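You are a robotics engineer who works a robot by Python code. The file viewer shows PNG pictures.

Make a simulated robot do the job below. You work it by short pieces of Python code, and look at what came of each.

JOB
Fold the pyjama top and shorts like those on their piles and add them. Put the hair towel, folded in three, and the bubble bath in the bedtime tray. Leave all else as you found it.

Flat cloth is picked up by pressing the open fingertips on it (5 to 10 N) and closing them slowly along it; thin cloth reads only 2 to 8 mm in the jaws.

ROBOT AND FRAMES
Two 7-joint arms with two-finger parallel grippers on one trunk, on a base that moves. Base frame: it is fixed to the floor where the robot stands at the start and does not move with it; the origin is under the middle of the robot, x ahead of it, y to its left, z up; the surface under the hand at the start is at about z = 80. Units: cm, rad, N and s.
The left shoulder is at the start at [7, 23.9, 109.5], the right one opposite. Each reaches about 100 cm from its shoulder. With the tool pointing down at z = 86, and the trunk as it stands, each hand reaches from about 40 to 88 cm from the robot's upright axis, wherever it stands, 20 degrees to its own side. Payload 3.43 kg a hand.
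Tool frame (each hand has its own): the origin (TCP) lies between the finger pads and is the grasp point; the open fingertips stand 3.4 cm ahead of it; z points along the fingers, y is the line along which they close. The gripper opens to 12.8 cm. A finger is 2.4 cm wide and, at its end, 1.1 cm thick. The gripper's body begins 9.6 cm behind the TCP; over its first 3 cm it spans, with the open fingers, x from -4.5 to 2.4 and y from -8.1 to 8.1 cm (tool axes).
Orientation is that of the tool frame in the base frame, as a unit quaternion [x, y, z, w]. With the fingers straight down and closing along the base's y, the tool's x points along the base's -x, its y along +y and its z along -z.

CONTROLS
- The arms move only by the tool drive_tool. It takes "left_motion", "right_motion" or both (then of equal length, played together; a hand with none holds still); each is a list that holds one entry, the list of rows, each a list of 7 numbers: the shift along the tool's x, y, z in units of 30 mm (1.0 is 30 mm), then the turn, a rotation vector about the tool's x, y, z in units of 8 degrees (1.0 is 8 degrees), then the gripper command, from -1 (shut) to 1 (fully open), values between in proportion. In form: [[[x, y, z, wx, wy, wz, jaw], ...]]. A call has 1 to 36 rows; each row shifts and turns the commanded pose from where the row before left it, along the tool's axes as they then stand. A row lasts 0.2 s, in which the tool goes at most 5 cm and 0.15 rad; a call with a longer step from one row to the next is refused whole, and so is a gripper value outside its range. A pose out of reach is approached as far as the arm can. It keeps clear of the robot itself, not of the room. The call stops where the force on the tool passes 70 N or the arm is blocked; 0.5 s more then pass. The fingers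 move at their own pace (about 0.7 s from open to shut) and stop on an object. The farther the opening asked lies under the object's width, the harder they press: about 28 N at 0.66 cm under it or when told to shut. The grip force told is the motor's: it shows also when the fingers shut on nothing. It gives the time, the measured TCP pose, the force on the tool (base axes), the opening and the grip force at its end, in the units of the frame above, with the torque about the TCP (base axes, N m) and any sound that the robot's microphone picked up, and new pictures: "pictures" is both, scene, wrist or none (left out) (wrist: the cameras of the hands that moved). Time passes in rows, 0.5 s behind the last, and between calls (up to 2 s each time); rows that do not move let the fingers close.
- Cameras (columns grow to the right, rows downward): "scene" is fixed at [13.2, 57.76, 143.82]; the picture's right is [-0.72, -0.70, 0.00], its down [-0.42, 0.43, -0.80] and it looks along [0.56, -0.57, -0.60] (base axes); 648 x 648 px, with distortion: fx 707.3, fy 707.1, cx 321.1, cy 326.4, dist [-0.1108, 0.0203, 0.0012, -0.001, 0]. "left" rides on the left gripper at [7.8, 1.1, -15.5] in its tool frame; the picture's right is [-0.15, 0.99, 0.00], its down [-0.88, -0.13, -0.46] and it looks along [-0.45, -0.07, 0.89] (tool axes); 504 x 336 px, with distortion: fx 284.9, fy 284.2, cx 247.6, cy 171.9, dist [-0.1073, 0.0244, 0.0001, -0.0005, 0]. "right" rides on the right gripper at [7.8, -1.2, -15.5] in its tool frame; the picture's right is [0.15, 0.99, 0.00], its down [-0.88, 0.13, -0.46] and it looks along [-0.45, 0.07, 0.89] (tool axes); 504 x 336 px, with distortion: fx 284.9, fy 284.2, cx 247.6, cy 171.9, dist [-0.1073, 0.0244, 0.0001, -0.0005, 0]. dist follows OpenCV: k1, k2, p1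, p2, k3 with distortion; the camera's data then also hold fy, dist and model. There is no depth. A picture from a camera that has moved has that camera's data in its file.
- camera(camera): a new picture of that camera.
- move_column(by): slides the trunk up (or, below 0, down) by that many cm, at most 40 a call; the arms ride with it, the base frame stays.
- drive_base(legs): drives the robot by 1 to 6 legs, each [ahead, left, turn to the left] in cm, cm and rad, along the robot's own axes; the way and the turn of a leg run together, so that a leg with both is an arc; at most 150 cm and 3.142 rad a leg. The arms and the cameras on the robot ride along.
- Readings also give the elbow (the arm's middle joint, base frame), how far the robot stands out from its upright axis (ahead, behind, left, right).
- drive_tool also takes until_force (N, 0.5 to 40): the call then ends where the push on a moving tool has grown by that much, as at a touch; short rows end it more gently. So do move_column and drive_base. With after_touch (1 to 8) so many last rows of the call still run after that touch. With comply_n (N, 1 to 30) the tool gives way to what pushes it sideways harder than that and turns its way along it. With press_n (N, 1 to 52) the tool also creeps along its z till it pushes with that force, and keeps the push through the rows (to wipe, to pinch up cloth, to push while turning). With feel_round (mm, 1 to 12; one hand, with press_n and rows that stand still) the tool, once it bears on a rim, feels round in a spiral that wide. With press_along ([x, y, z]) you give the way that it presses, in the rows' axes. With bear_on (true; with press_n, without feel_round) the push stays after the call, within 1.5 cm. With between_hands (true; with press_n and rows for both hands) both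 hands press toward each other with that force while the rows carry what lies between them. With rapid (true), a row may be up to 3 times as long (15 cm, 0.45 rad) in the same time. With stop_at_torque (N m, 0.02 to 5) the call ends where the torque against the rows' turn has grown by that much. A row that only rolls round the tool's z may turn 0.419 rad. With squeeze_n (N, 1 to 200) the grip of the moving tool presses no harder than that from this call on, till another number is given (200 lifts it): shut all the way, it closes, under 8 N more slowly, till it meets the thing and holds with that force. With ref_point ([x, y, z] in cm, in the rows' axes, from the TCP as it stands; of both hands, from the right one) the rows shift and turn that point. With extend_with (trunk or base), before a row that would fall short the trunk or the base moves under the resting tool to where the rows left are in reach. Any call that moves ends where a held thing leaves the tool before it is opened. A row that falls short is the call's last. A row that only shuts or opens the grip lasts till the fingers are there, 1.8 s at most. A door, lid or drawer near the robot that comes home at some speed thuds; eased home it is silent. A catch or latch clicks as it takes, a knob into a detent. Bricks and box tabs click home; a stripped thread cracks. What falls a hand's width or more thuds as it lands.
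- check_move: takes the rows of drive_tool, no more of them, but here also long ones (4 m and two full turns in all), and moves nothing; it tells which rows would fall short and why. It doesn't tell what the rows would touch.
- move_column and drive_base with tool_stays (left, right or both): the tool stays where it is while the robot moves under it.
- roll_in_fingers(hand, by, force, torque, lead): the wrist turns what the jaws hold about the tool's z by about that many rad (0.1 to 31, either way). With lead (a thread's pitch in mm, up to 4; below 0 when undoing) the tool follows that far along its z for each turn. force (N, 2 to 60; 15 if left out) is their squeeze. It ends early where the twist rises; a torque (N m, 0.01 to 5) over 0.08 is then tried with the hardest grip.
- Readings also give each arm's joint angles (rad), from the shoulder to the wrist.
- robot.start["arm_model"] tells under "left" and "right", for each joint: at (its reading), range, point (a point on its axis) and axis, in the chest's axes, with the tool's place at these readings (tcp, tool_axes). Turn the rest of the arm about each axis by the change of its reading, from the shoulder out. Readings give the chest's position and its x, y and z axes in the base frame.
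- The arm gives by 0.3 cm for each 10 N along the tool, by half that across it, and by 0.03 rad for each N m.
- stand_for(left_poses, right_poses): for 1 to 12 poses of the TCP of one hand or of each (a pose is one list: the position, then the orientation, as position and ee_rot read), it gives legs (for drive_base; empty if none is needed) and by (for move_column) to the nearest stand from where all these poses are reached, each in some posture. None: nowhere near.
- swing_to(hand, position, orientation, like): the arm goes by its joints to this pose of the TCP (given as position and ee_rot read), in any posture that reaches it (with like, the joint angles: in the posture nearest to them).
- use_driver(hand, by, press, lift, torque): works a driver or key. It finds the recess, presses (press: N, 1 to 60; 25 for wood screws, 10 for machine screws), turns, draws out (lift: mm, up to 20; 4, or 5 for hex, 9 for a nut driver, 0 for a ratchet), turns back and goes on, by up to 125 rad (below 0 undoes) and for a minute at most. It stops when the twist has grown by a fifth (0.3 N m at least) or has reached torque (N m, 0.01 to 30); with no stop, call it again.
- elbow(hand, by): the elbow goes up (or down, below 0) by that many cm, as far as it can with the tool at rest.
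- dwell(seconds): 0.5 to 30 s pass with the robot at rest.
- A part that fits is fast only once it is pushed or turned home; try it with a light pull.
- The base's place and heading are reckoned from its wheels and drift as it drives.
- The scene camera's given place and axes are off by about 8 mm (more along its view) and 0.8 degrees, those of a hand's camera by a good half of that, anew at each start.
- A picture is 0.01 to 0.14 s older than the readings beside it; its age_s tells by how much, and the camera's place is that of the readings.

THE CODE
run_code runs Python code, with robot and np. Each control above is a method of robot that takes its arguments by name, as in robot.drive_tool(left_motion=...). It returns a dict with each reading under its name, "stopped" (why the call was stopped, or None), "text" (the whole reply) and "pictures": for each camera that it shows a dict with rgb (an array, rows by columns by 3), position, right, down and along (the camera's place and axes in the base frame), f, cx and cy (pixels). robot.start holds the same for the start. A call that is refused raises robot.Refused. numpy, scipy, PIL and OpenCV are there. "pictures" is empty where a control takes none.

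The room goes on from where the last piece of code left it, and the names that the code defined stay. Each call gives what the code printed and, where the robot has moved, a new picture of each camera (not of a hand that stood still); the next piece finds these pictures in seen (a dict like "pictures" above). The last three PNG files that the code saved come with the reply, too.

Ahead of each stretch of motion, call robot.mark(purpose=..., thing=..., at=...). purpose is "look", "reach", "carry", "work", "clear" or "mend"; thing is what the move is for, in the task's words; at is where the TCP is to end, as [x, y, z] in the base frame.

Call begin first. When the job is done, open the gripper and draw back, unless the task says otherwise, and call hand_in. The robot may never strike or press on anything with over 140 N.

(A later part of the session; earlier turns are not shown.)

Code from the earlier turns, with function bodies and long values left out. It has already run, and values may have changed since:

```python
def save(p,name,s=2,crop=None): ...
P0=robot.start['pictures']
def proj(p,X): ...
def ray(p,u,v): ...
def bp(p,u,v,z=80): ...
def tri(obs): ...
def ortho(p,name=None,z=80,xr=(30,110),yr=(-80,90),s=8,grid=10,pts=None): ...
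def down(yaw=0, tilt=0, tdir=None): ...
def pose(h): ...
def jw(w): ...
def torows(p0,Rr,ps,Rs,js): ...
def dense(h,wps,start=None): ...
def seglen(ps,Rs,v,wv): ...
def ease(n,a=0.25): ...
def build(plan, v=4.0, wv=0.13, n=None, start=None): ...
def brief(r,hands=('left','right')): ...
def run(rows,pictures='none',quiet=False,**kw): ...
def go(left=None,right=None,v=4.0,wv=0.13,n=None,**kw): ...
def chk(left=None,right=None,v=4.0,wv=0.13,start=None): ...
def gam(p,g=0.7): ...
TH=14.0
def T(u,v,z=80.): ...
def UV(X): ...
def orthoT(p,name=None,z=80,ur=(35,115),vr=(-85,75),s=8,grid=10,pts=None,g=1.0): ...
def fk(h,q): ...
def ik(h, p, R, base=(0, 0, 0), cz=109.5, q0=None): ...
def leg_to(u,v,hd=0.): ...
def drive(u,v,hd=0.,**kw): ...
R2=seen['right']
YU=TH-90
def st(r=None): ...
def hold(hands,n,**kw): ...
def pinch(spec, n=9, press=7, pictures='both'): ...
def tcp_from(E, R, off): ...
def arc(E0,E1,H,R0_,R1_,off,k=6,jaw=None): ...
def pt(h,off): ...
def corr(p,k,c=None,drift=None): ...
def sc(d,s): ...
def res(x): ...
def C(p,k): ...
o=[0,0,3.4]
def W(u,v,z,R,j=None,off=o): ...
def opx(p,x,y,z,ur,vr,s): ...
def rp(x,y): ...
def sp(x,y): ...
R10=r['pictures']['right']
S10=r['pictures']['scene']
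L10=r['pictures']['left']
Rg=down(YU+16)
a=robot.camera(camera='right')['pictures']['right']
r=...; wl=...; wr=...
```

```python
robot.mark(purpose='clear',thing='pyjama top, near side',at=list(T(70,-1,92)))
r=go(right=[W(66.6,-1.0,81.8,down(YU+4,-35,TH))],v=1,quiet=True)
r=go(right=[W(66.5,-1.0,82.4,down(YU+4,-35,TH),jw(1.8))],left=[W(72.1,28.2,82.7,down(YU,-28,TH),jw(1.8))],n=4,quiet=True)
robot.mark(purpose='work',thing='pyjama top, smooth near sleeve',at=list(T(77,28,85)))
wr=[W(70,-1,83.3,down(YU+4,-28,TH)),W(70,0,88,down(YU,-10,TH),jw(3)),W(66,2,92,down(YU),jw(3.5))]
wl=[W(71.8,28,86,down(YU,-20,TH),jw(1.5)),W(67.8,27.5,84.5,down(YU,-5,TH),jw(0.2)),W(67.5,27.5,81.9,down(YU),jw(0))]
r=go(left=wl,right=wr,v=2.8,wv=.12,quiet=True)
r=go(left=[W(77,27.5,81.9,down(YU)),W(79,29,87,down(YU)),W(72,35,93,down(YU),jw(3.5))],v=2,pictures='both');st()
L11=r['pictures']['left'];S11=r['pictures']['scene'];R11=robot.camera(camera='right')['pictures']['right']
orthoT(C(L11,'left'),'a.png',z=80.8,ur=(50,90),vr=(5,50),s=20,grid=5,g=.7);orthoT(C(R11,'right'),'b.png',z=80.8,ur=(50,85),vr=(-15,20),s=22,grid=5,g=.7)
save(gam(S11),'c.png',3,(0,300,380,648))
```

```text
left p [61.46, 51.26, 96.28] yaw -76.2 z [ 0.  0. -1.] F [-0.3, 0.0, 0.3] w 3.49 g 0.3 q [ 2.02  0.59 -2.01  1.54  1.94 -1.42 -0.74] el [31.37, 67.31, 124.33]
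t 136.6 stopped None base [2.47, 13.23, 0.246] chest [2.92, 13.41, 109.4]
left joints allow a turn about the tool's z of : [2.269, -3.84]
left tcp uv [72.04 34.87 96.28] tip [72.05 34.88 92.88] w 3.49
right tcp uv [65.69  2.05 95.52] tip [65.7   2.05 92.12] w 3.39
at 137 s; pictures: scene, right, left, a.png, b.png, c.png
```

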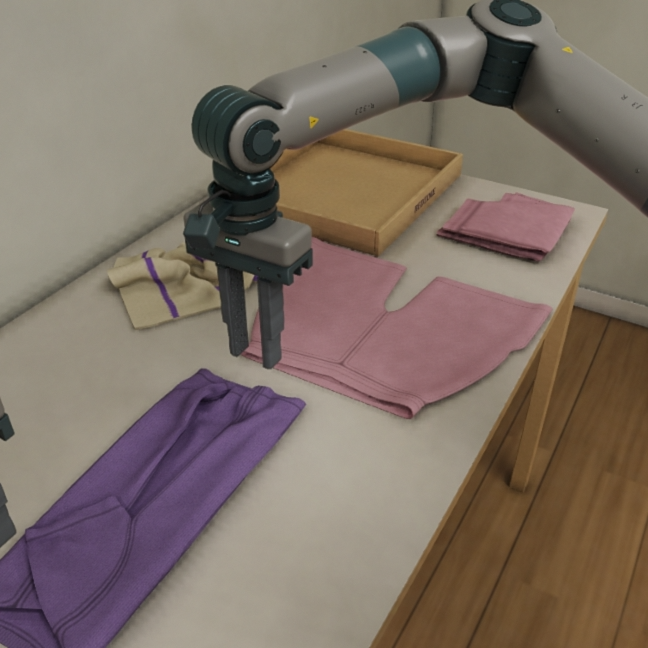

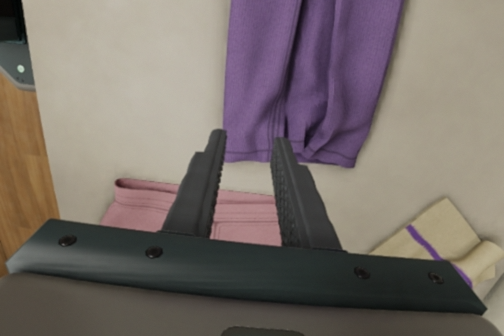

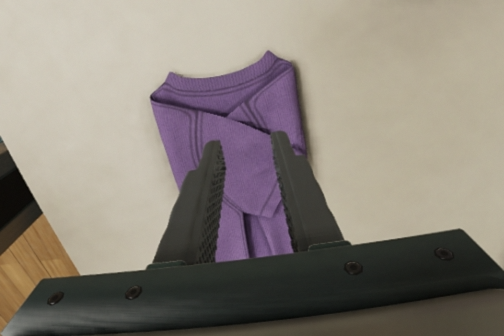

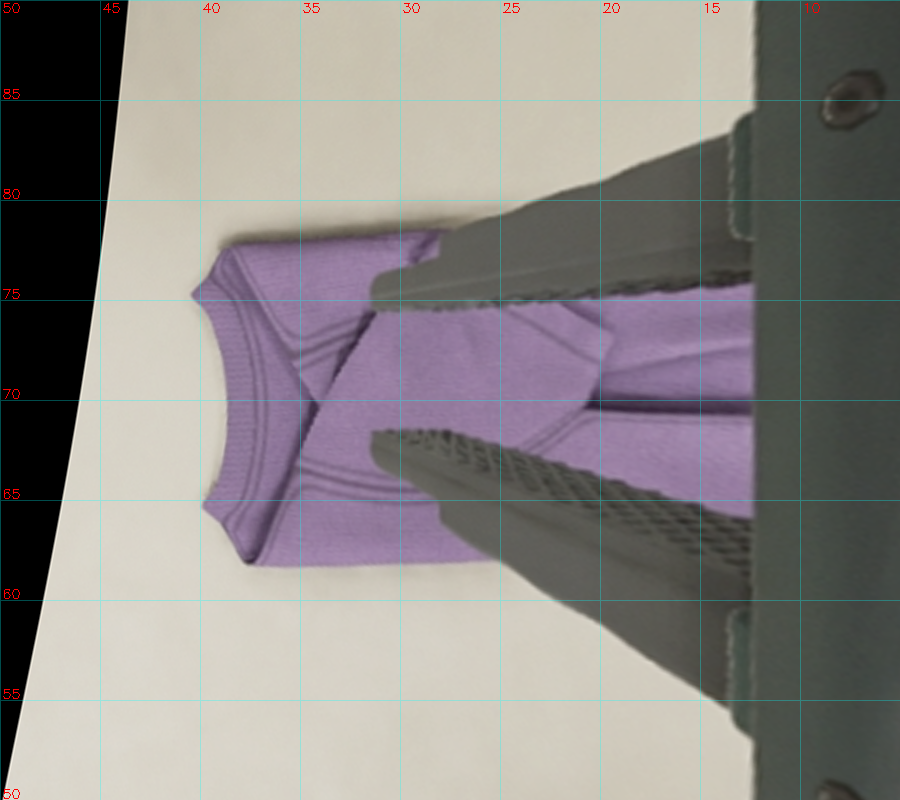

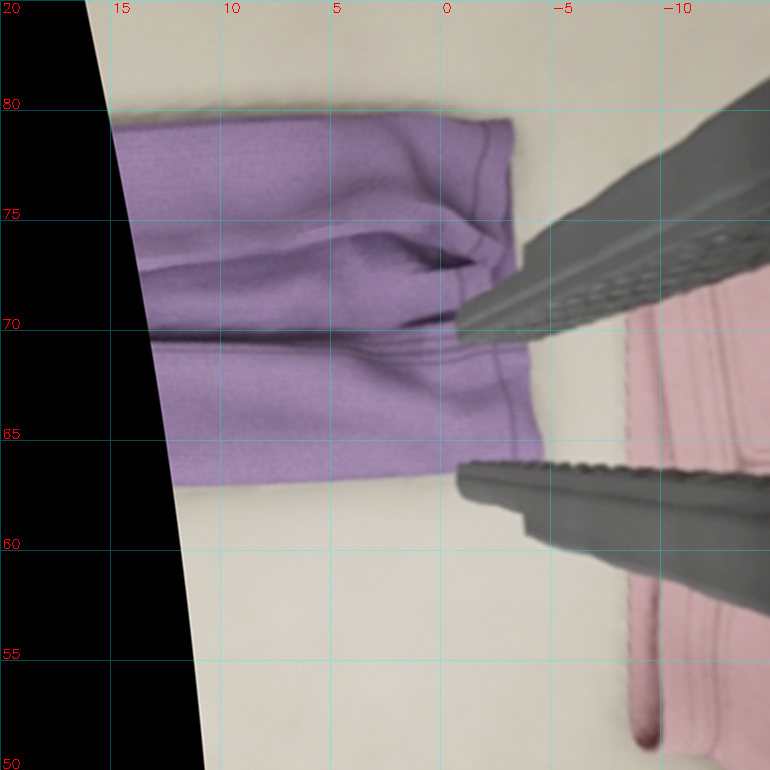

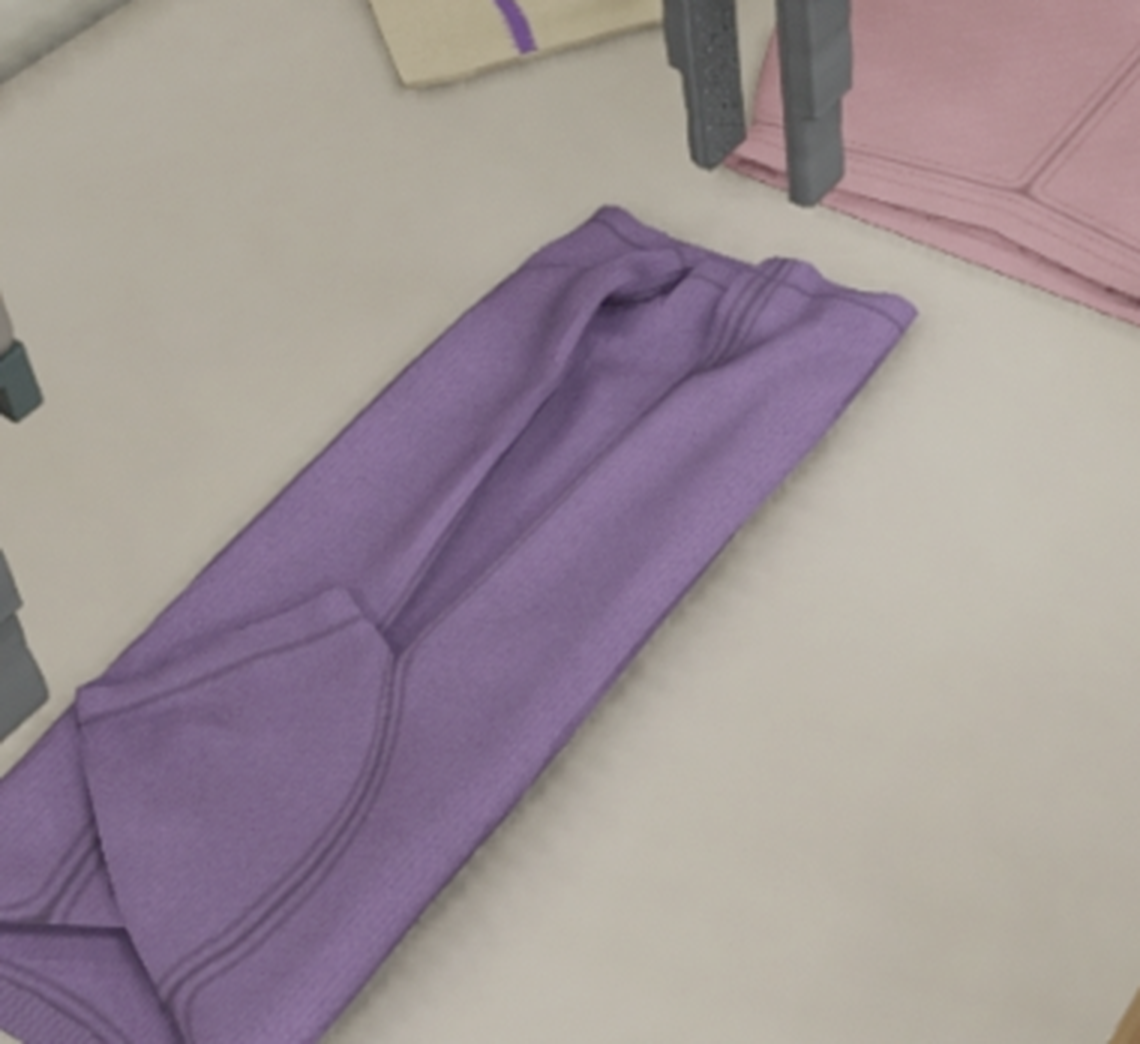

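```python
robot.mark(purpose='reach',thing='pyjama top, hem',at=list(T(71.5,0.6,84)))
wl=[W(72,18,92,down(TH-40),jw(4)),W(71.5,0.6,85,down(TH),jw(4))]
wr=[W(58,-16,99,down(YU),jw(4)),W(53,-38,101,down(YU),jw(4))]
c=chk(left=wl,right=wr)
if 'every row is in reach' in c['text']:
    r=go(left=wl,right=wr,wv=.14,pictures='both');st()
    L12=r['pictures']['left'];R12=r['pictures']['right']
    orthoT(C(L12,'left'),'a.png',z=80.5,ur=(60,85),vr=(-12,15),s=30,grid=5,g=.6)
    orthoT(C(R12,'right'),'b.png',z=82.5,ur=(35,80),vr=(-85,-35),s=20,grid=5,g=.8)
```

```text
every row is in reach
left p [69.33, 18.05, 88.63] yaw 14.0 z [-0. -0. -1.] F [0.1, -0.3, 0.4] w 3.98 g 0.0 q [ 1.92 -0.13 -2.13  1.12  2.17 -1.23  1.05] el [44.54, 39.71, 121.98]
right p [60.88, -23.9, 104.35] yaw -75.9 z [-0.    0.01 -1.  ] F [0.2, -0.1, 0.6] w 4.0 g 0.0 q [ 2.15  1.31 -1.74  1.86 -1.31  1.89 -1.  ] el [36.42, -44.81, 116.65]
t 141.0 stopped None base [2.47, 13.23, 0.246] chest [2.83, 13.0, 109.33]
left joints allow a turn about the tool's z of : [4.014, -2.094]
right joints allow a turn about the tool's z of : [4.014, -1.92]
left tcp uv [71.64  0.74 88.63] tip [71.63  0.74 85.23] w 3.98
right tcp uv [ 53.29 -37.92 104.35] tip [ 53.28 -37.9  100.95] w 4.0
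at 141 s; pictures: scene, right, left, a.png, b.png
```

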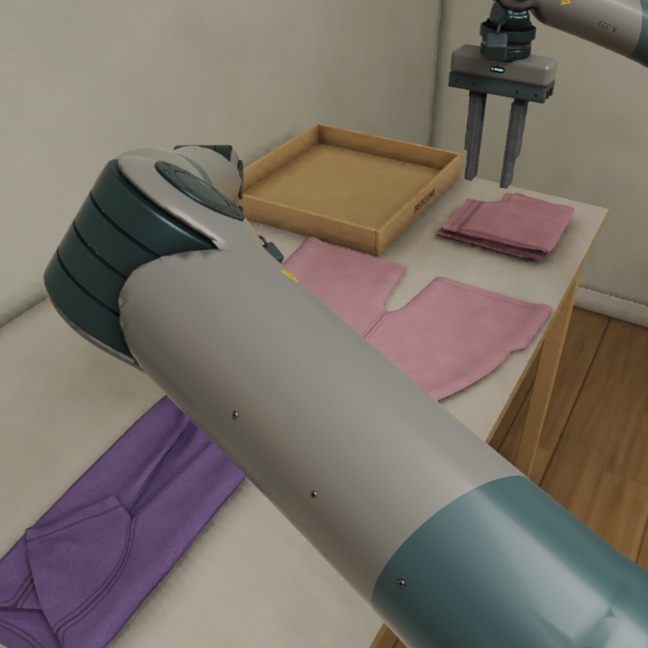

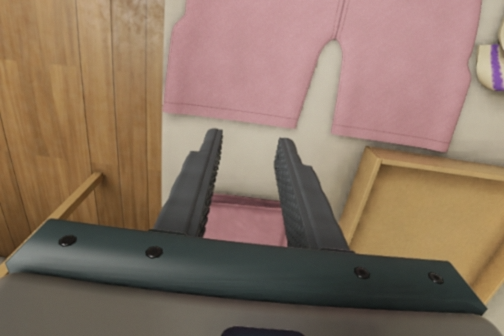

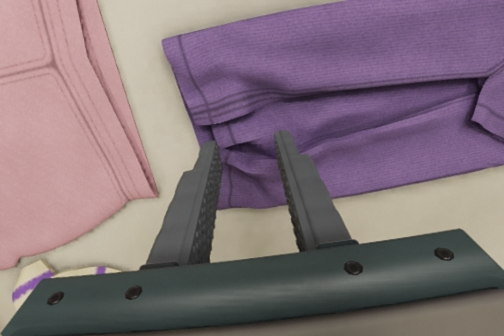

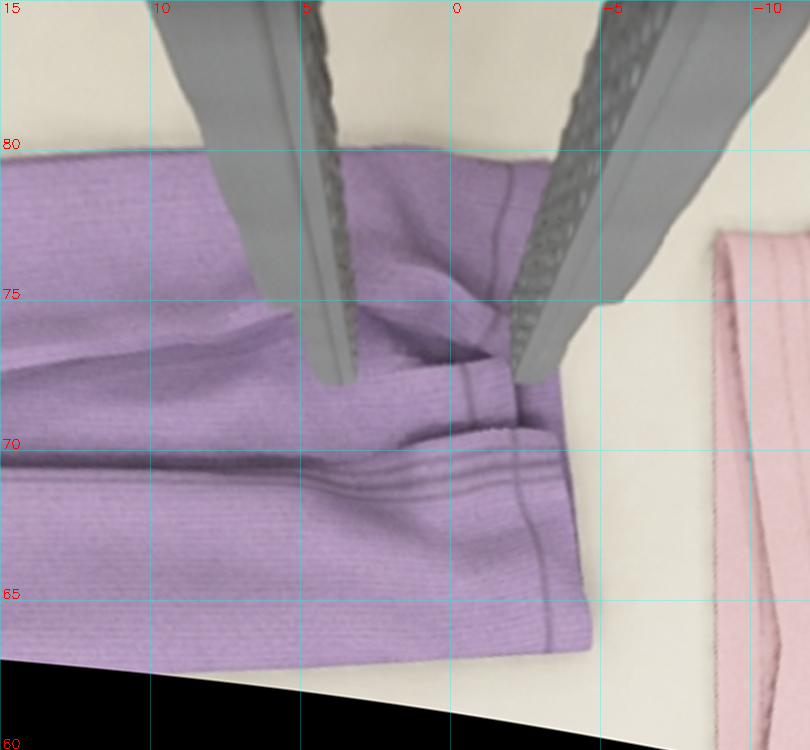

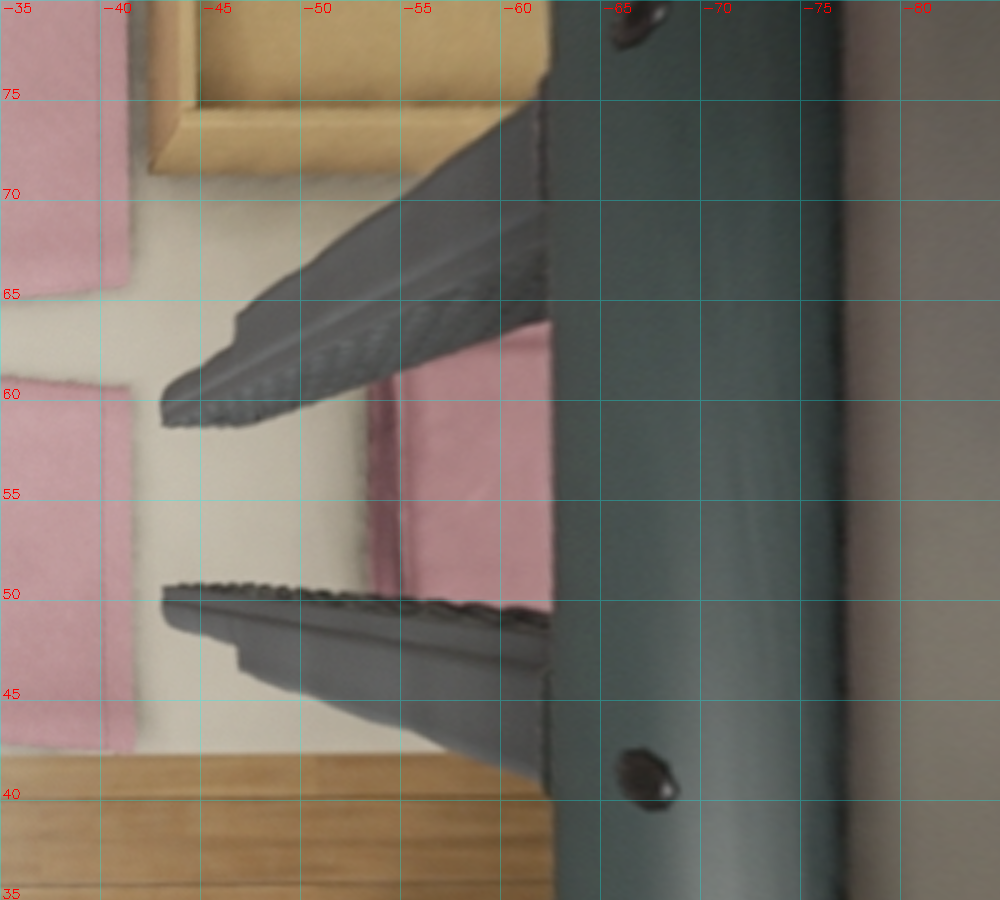

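```python
r=go(left=[W(71.6,0.7,81.0,down(TH),jw(4))],v=2.5,quiet=True)
r=hold(['left'],6,press_n=6,quiet=True);st();print(r['left_contact_force'])
r=pinch({'left':1},n=8,press=6,pictures='wrist')
save(gam(r['pictures']['left'],.6),'a.png',4,(120,20,400,260))
```

```text
left tcp uv [71.64  0.66 83.74] tip [71.65  0.66 80.34] w 3.97
right tcp uv [ 53.26 -37.91 104.34] tip [ 53.25 -37.89 100.94] w 4.0
[0.1, 0.6, 7.6]
left p [68.88, 19.6, 83.79] yaw 14.0 z [ 0.    0.01 -1.  ] F [0.2, -0.9, 5.7] w 0.5 g 6.3 q [ 1.85 -0.1  -2.15  1.17  2.1  -1.16  1.08] el [45.22, 41.03, 119.51]
t 145.9 stopped None base [2.47, 13.23, 0.246] chest [2.72, 13.03, 109.38]
left_mean force : [0.2, -1.17, 5.05]
right_mean force : [-0.46, 0.09, -0.36]
left joints allow a turn about the tool's z of : [4.014, -2.094]
left tcp uv [71.58  2.35 83.79] tip [71.59  2.37 80.39] w 0.5
right tcp uv [ 53.27 -37.91 104.34] tip [ 53.26 -37.89 100.94] w 4.0
at 146 s; pictures: scene, left, a.png
```

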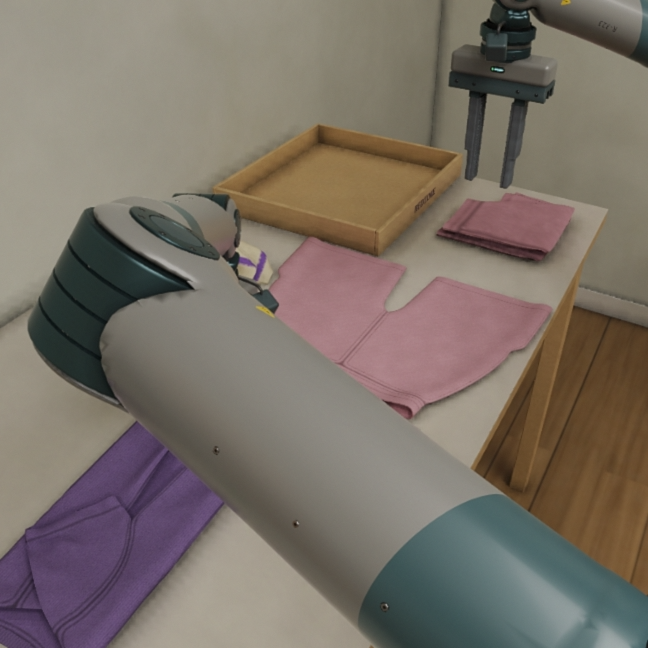

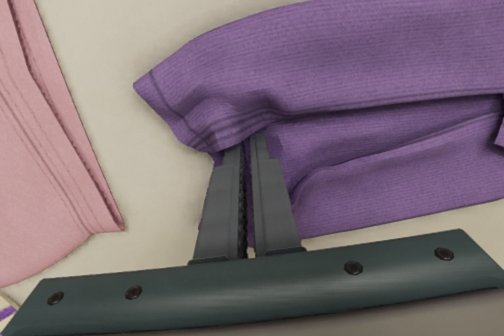

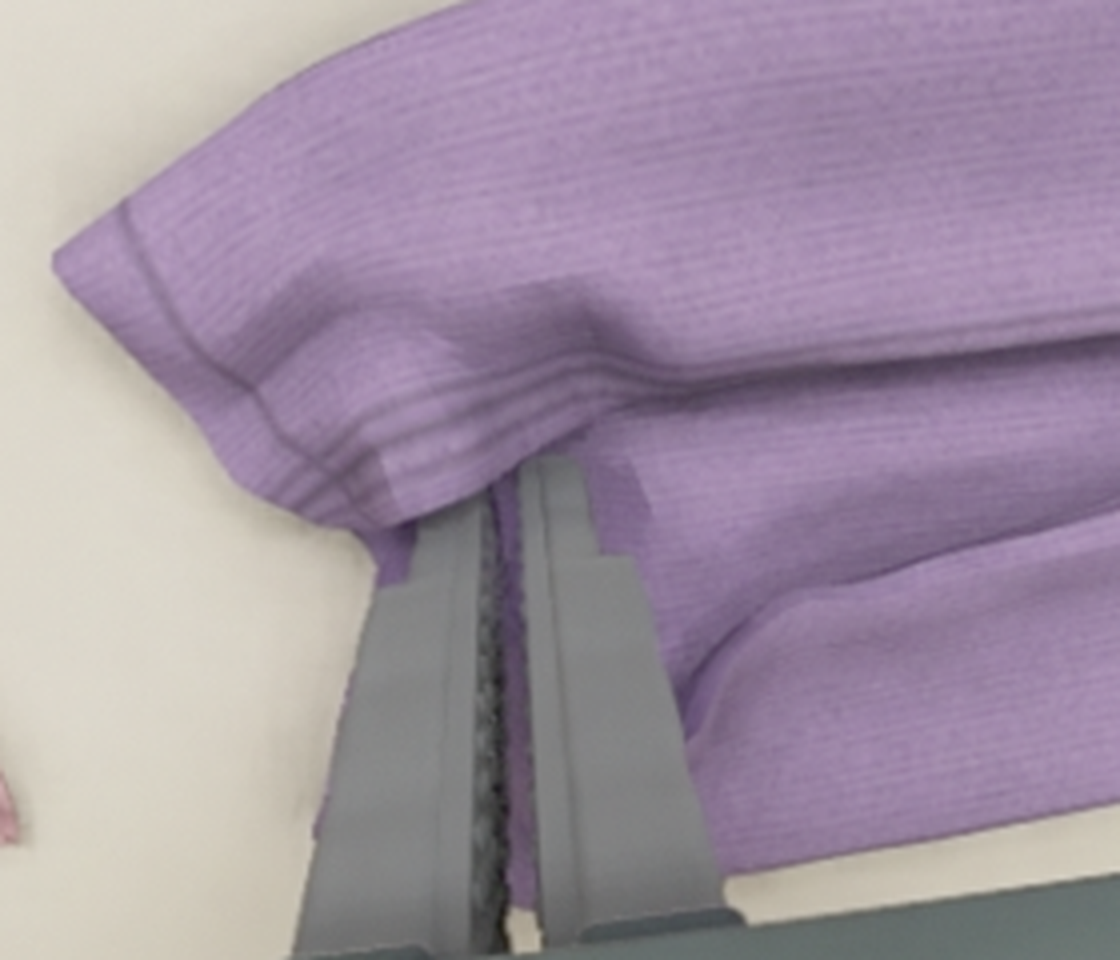

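```python
TV=TH-90
wl=[W(71.5,4.2,86,down(TH,12,TV)),W(71.2,10,92.5,down(TH,28,TV)),W(70.9,17.5,95,down(TH,42,TV))]
robot.mark(purpose='work',thing='pyjama top, fold in half',at=list(T(70.2,35.5,85.5)))
r=go(left=wl,v=2.2,wv=.08,pictures='both');st()
save(gam(r['pictures']['left'],.6),'a.png',2.5)
```

```text
left p [64.07, 36.57, 97.34] yaw 13.9 z [ 0.16 -0.65 -0.74] F [0.1, -0.1, 0.6] w 0.47 g 5.1 q [ 1.82  0.67 -1.8   1.61  2.29 -0.95  0.71] el [31.34, 69.91, 117.26]
t 149.0 stopped None base [2.47, 13.23, 0.246] chest [2.82, 13.2, 109.31]
left joints allow a turn about the tool's z of : [3.84, -2.618]
left tcp uv [71.01 19.98 97.34] tip [71.01 17.71 94.81] w 0.47
right tcp uv [ 53.24 -37.94 104.34] tip [ 53.24 -37.92 100.94] w 4.0
at 149 s; pictures: scene, left, a.png
```

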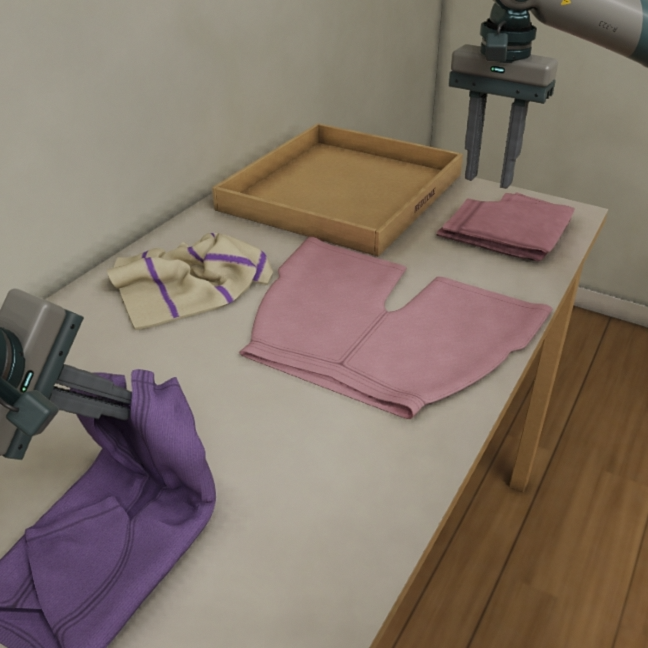

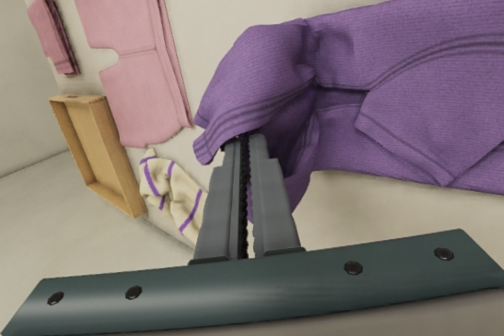

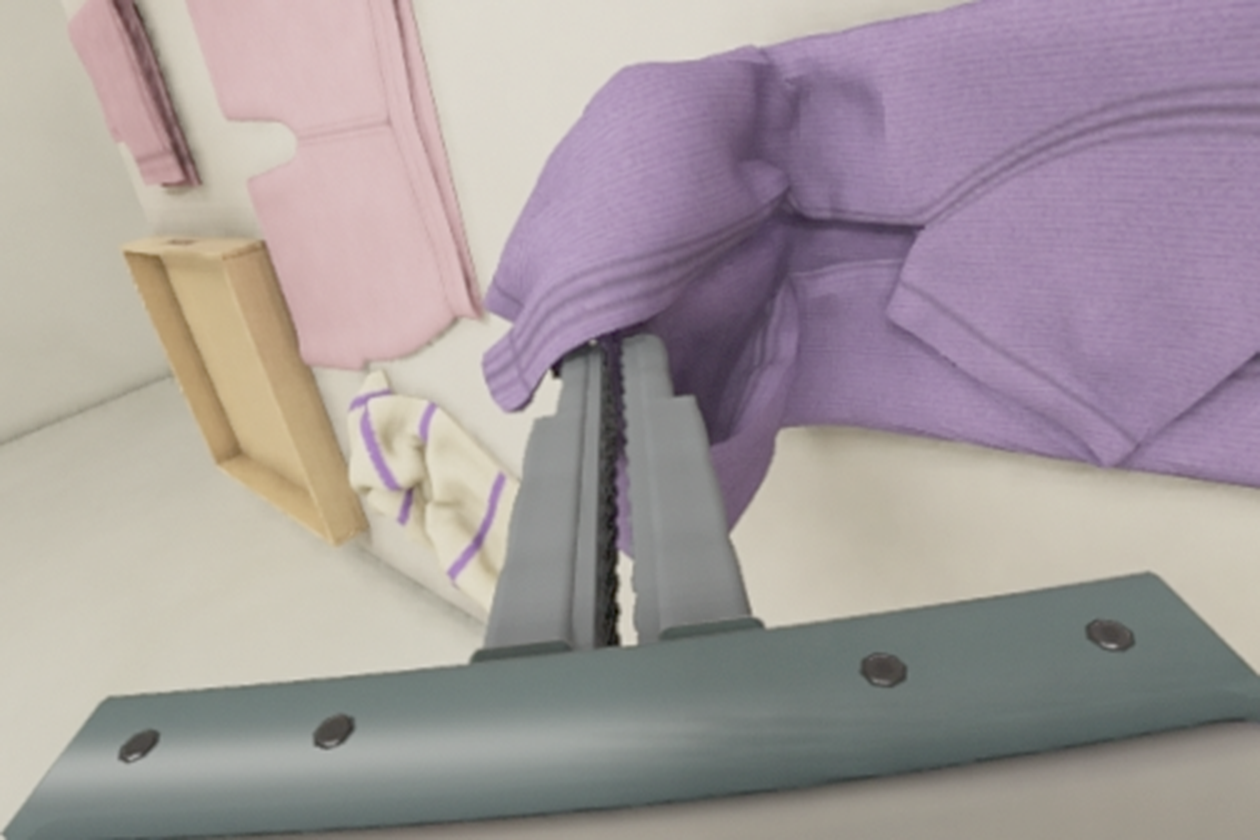

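```python
wl=[W(70.6,24.5,93,down(TH,46,TV)),W(70.3,30,88.5,down(TH,48,TV)),W(70.1,32.3,84,down(TH,48,TV))]
r=go(left=wl,v=1.8,wv=.08,pictures='both');st()
save(gam(r['pictures']['left'],.6),'a.png',2.5);orthoT(C(r['pictures']['left'],'left'),'b.png',z=81.5,ur=(55,90),vr=(5,45),s=22,grid=5,g=.6)
save(gam(r['pictures']['scene']),'c.png',4,(0,400,260,648))
```

```text
left p [59.48, 50.71, 86.03] yaw 14.0 z [ 0.18 -0.72 -0.67] F [0.1, -0.5, 0.1] w 0.47 g 5.0 q [ 1.57  0.93 -1.77  1.54  2.39 -0.98  0.28] el [22.95, 76.3, 108.44]
t 153.0 stopped None base [2.47, 13.23, 0.246] chest [2.79, 13.25, 109.3]
left joints allow a turn about the tool's z of : [3.491, -2.967]
left tcp uv [69.98 34.81 86.03] tip [69.99 32.29 83.76] w 0.47
right tcp uv [ 53.26 -37.88 104.37] tip [ 53.26 -37.86 100.97] w 4.0
at 153 s; pictures: scene, left, a.png, b.png, c.png
```

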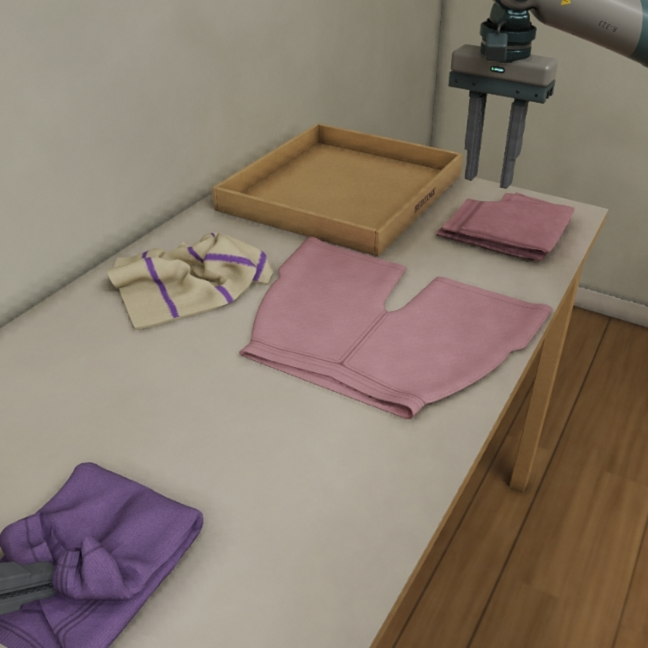

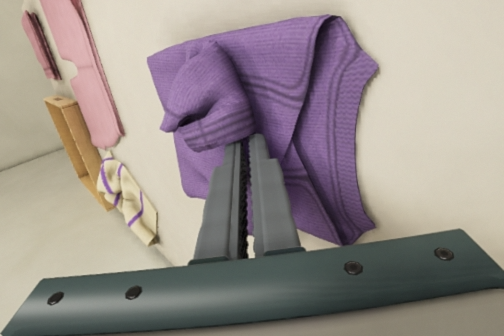

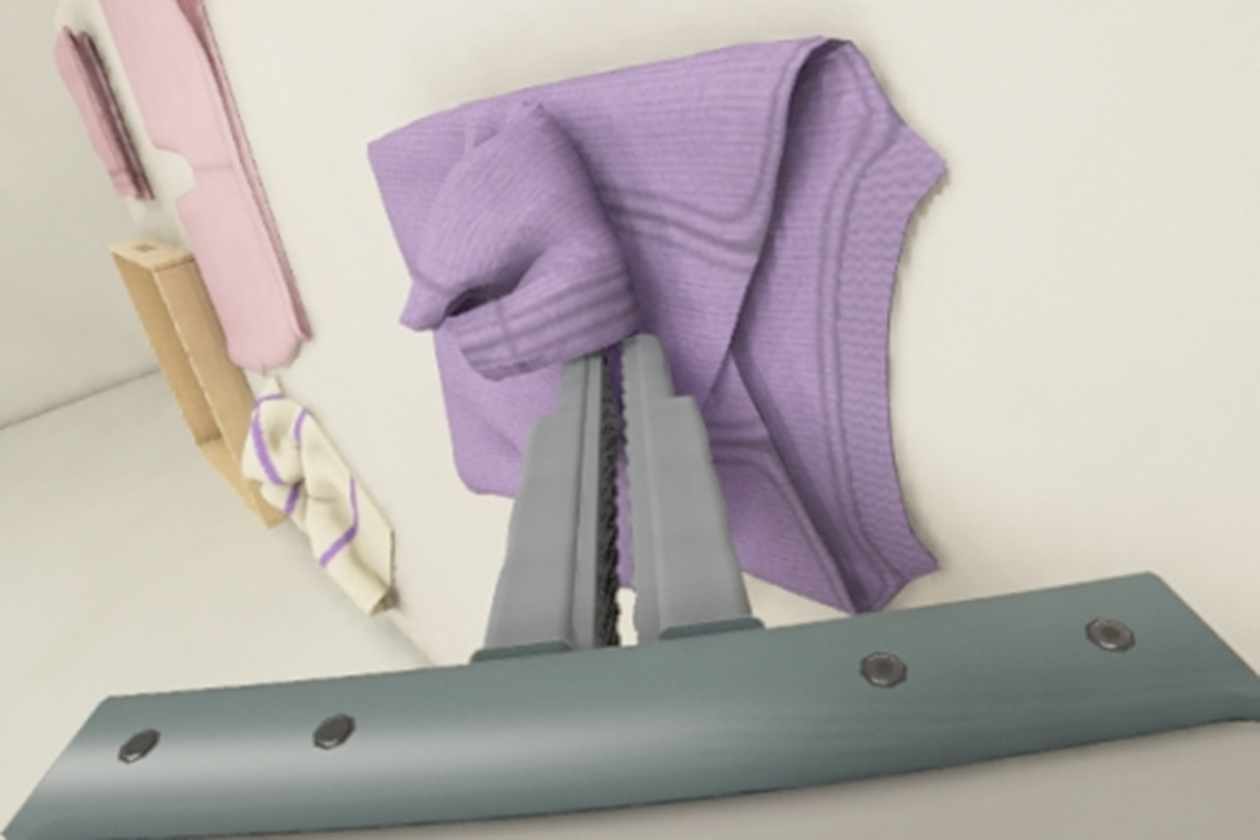

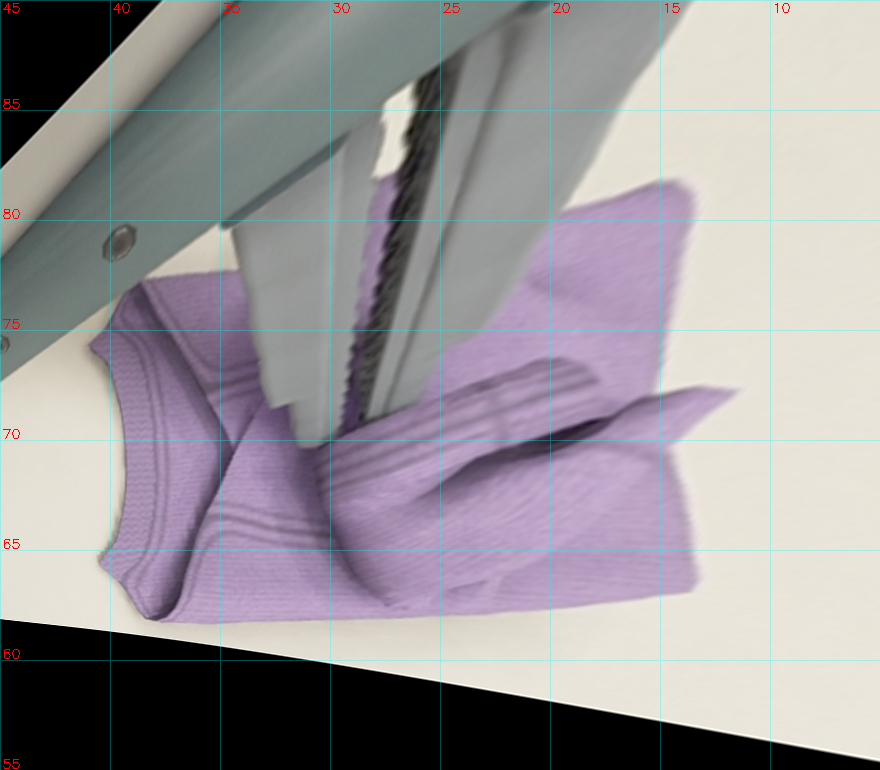

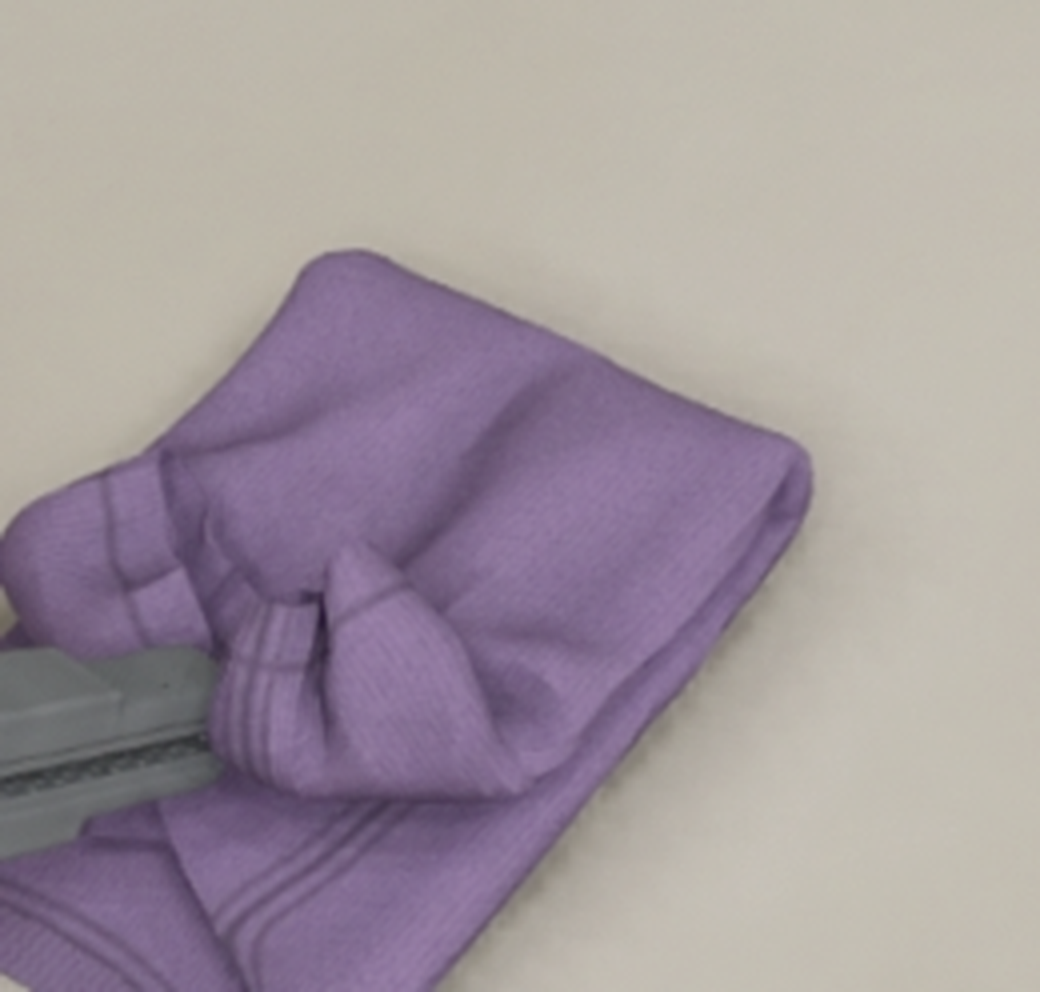

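```python
Sc=C(seen['scene'],'scene');Lc=C(seen['left'],'left')
print(UV(tri([(Sc,201,514),(Lc,369/2.5,148/2.5)])[0]),UV(tri([(Sc,86,464),(Lc,466/2.5,488/2.5)])[0]))
print(UV(tri([(Sc,87,535),(Lc,401/2.5,322/2.5)])[0]),UV(tri([(Sc,130,597),(Lc,537/2.5,102/2.5)])[0]))
orthoT(Sc,'b.png',z=81.5,ur=(55,90),vr=(5,45),s=22,grid=5,g=.6)
# pile of tops
def L1p(x,y): return (205+(x+.5)/7-.5,105+(y+.5)/7-.5)
save(gam(P0['left'],.6),'a.png',8,(420,115,504,235));save(gam(R2,.6),'c.png',8,(430,165,504,295))
```

```text
[63.08 16.71 82.65] [78.93 18.21 83.07]
[67.64 27.41 87.86] [62.53 28.32 82.4 ]
at 153 s; pictures: b.png, a.png, c.png
```

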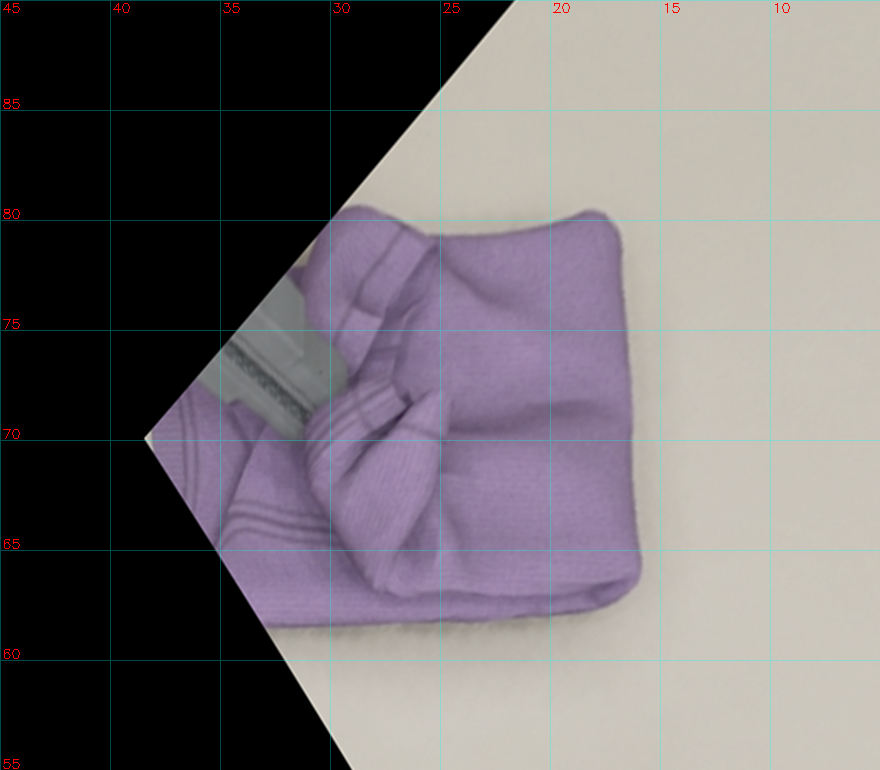

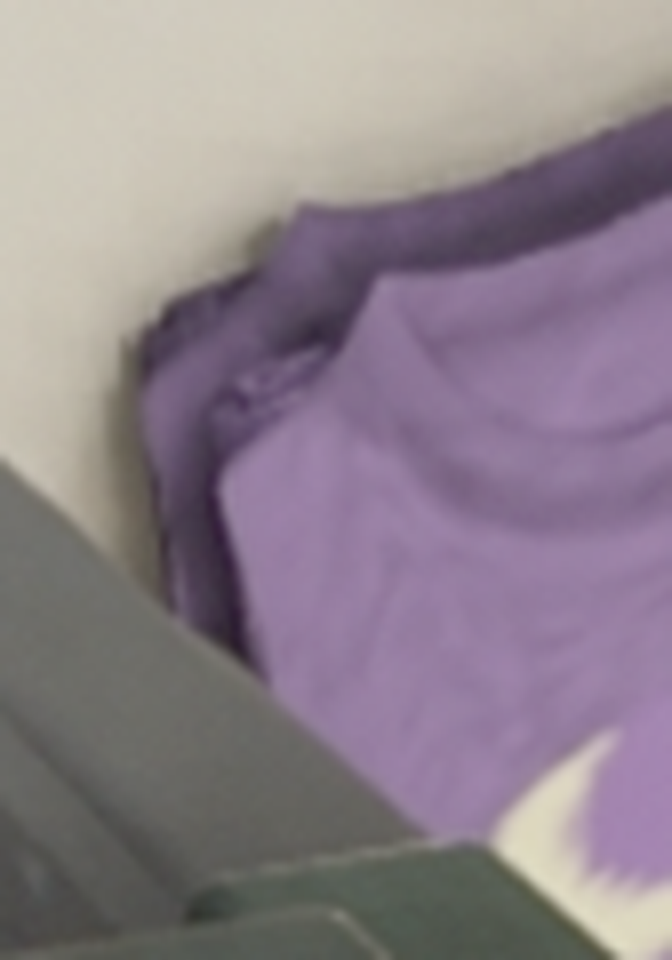

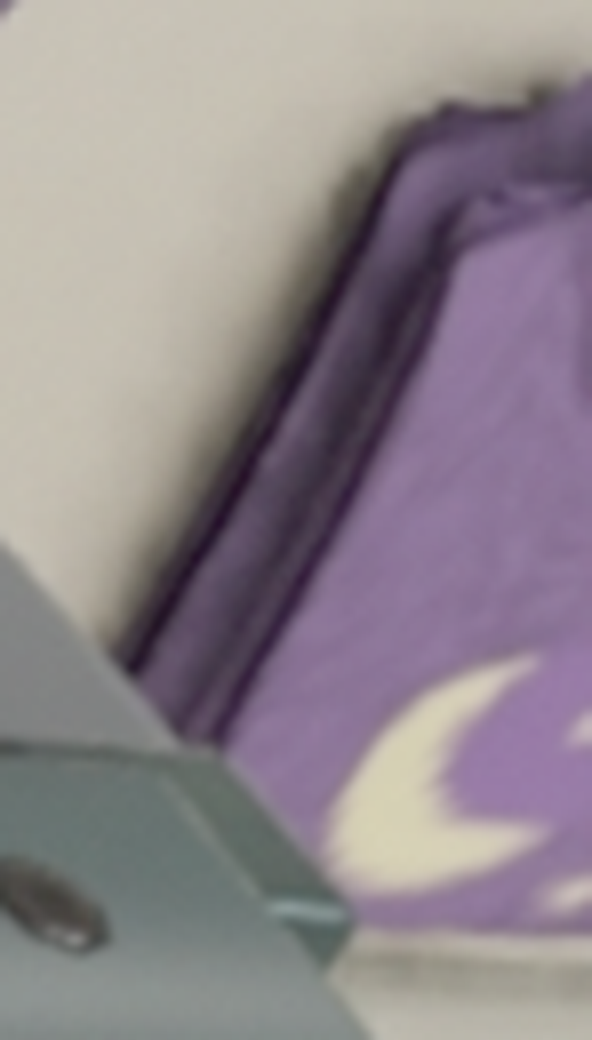

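```python
r=go(left=[W(70.0,33.4,83.2,down(TH,48,TV))],v=1,quiet=True)
robot.mark(purpose='clear',thing='pyjama top, hem',at=list(T(70,38,94)))
r=go(left=[W(70.0,33.3,84,down(TH,48,TV),jw(2.5))],n=4,quiet=True)
r=go(left=[W(70,39,85.5,down(TH,40,TV),jw(3)),W(70,38,92,down(TH,20,TV),jw(4.5)),W(70,28,94,down(TH),jw(5))],v=3,wv=.12,pictures='both');st()
L13=r['pictures']['left'];S13=r['pictures']['scene']
orthoT(C(L13,'left'),'b.png',z=82,ur=(55,90),vr=(5,45),s=22,grid=5,g=.6)
save(gam(S13),'c.png',4,(0,400,260,648))
```

```text
left p [61.28, 44.04, 97.29] yaw 13.9 z [-0. -0. -1.] F [-0.9, -0.1, -1.1] w 4.98 g 0.0 q [ 2.03  0.5  -1.99  1.58  1.98 -1.4   0.96] el [33.47, 63.86, 125.46]
t 158.1 stopped None base [2.47, 13.24, 0.246] chest [2.9, 13.25, 109.27]
left joints allow a turn about the tool's z of : [4.014, -2.269]
left tcp uv [70.11 27.91 97.29] tip [70.11 27.91 93.89] w 4.98
right tcp uv [ 53.25 -37.91 104.36] tip [ 53.24 -37.89 100.96] w 4.0
at 158 s; pictures: scene, left, b.png, c.png
```

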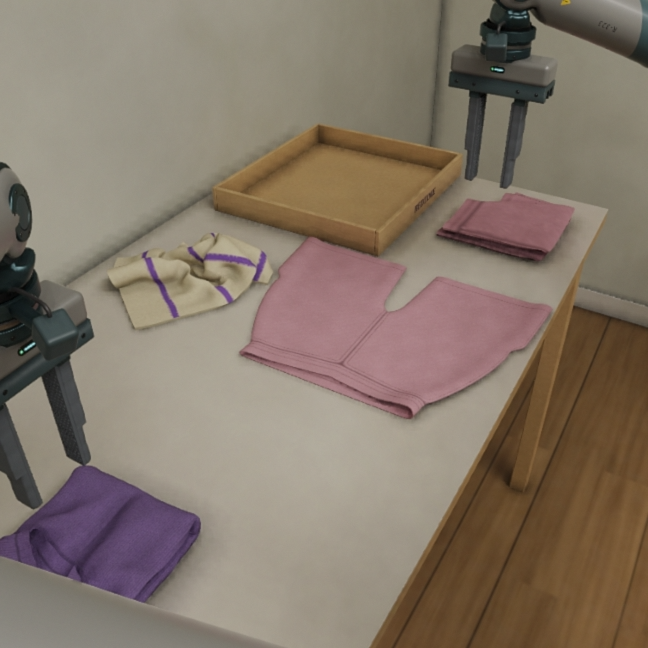

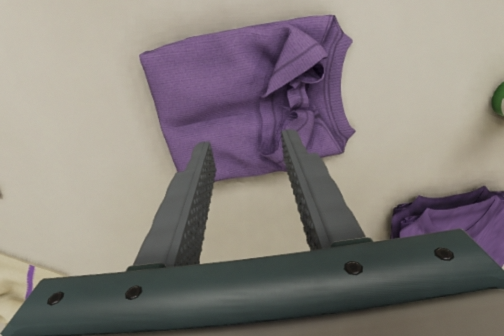

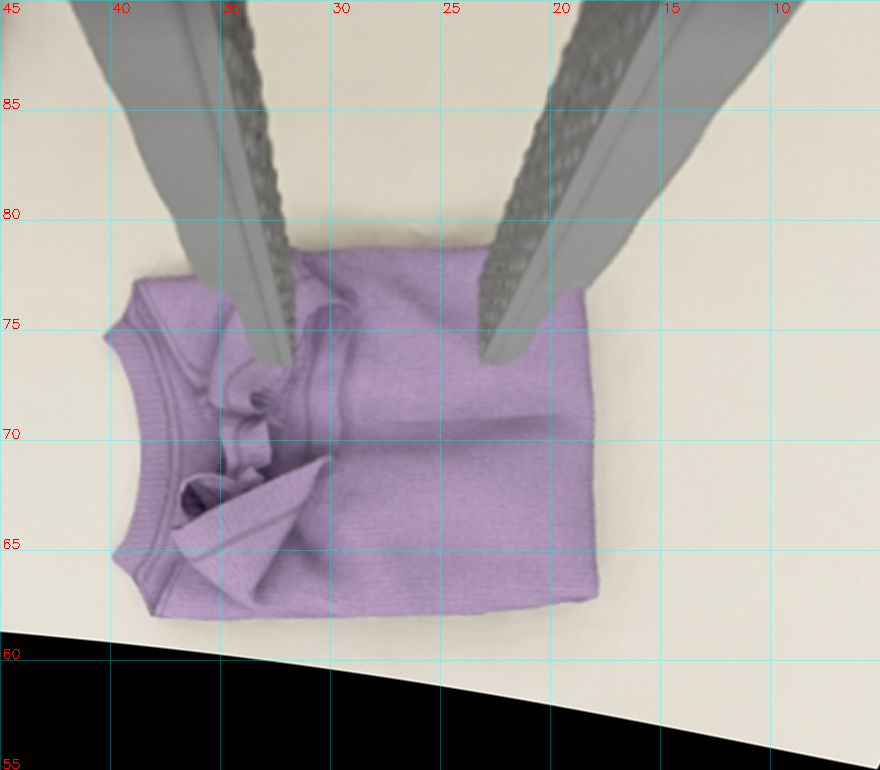

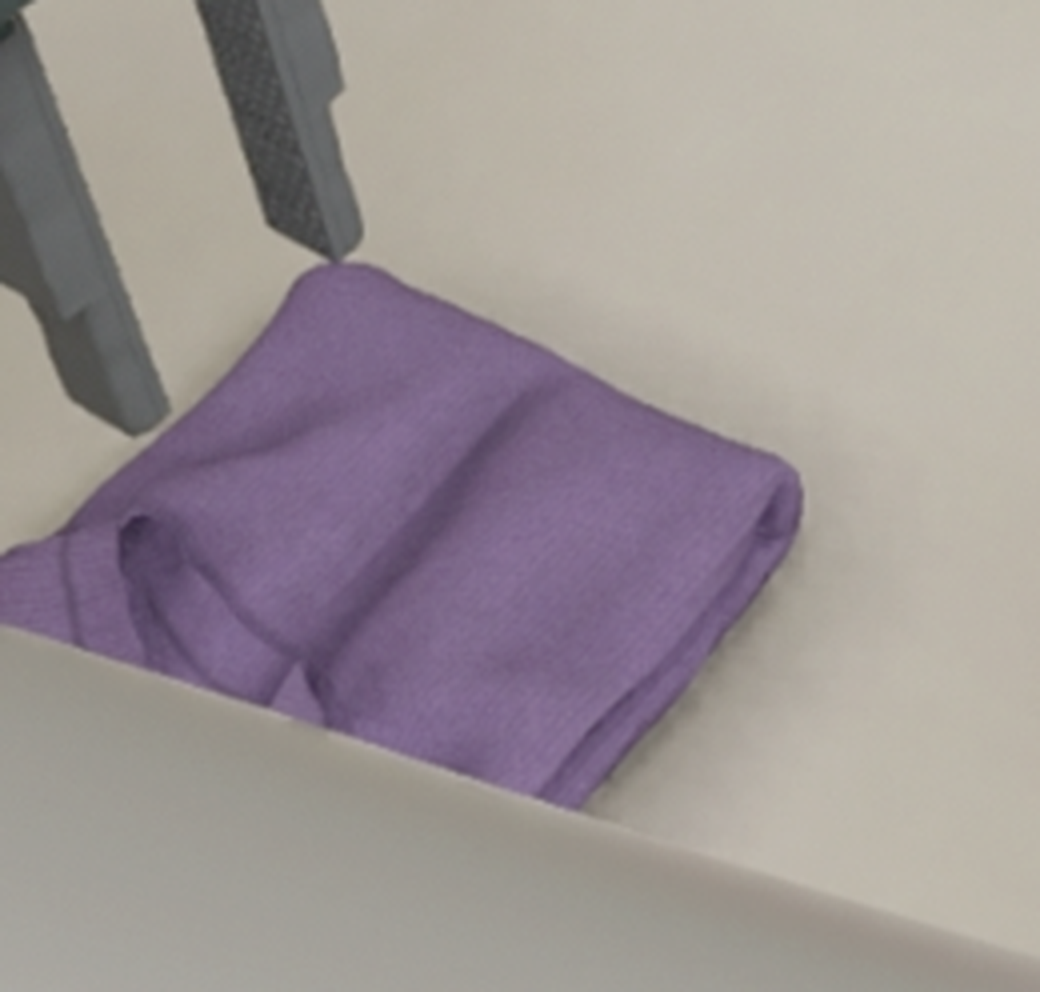

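```python
robot.mark(purpose='work',thing='pyjama top, smooth the hem',at=list(T(70,41,86)))
r=go(left=[W(70.3,25.3,87,down(YU+10),jw(6.5)),W(70.3,25.3,82.8,down(YU),jw(6.5))],wv=.14,quiet=True);st()
r=go(left=[W(70.0,39.5,82.6,down(YU)),W(70,42,88,down(YU)),W(70,33,94,down(YU+45))],v=2,wv=.12,pictures='both');st()
L14=r['pictures']['left'];S14=r['pictures']['scene']
orthoT(C(L14,'left'),'b.png',z=82,ur=(55,90),vr=(5,45),s=22,grid=5,g=.6)
save(gam(S14),'c.png',4,(0,400,260,648))
```

```text
left tcp uv [70.07 25.35 86.46] tip [70.06 25.36 83.06] w 6.46
right tcp uv [ 53.24 -37.94 104.35] tip [ 53.24 -37.92 100.95] w 4.0
left p [60.17, 49.13, 97.22] yaw -31.0 z [ 0.01  0.   -1.  ] F [0.1, 0.7, -0.2] w 6.46 g 0.1 q [ 1.99  0.61 -1.91  1.6   1.9  -1.47  0.13] el [31.47, 67.56, 123.61]
t 165.7 stopped None base [2.47, 13.23, 0.246] chest [2.87, 13.17, 109.43]
left joints allow a turn about the tool's z of : [3.142, -3.142]
left tcp uv [70.27 33.11 97.22] tip [70.29 33.11 93.82] w 6.46
right tcp uv [ 53.26 -37.93 104.34] tip [ 53.25 -37.91 100.94] w 4.0
at 166 s; pictures: scene, left, b.png, c.png
```

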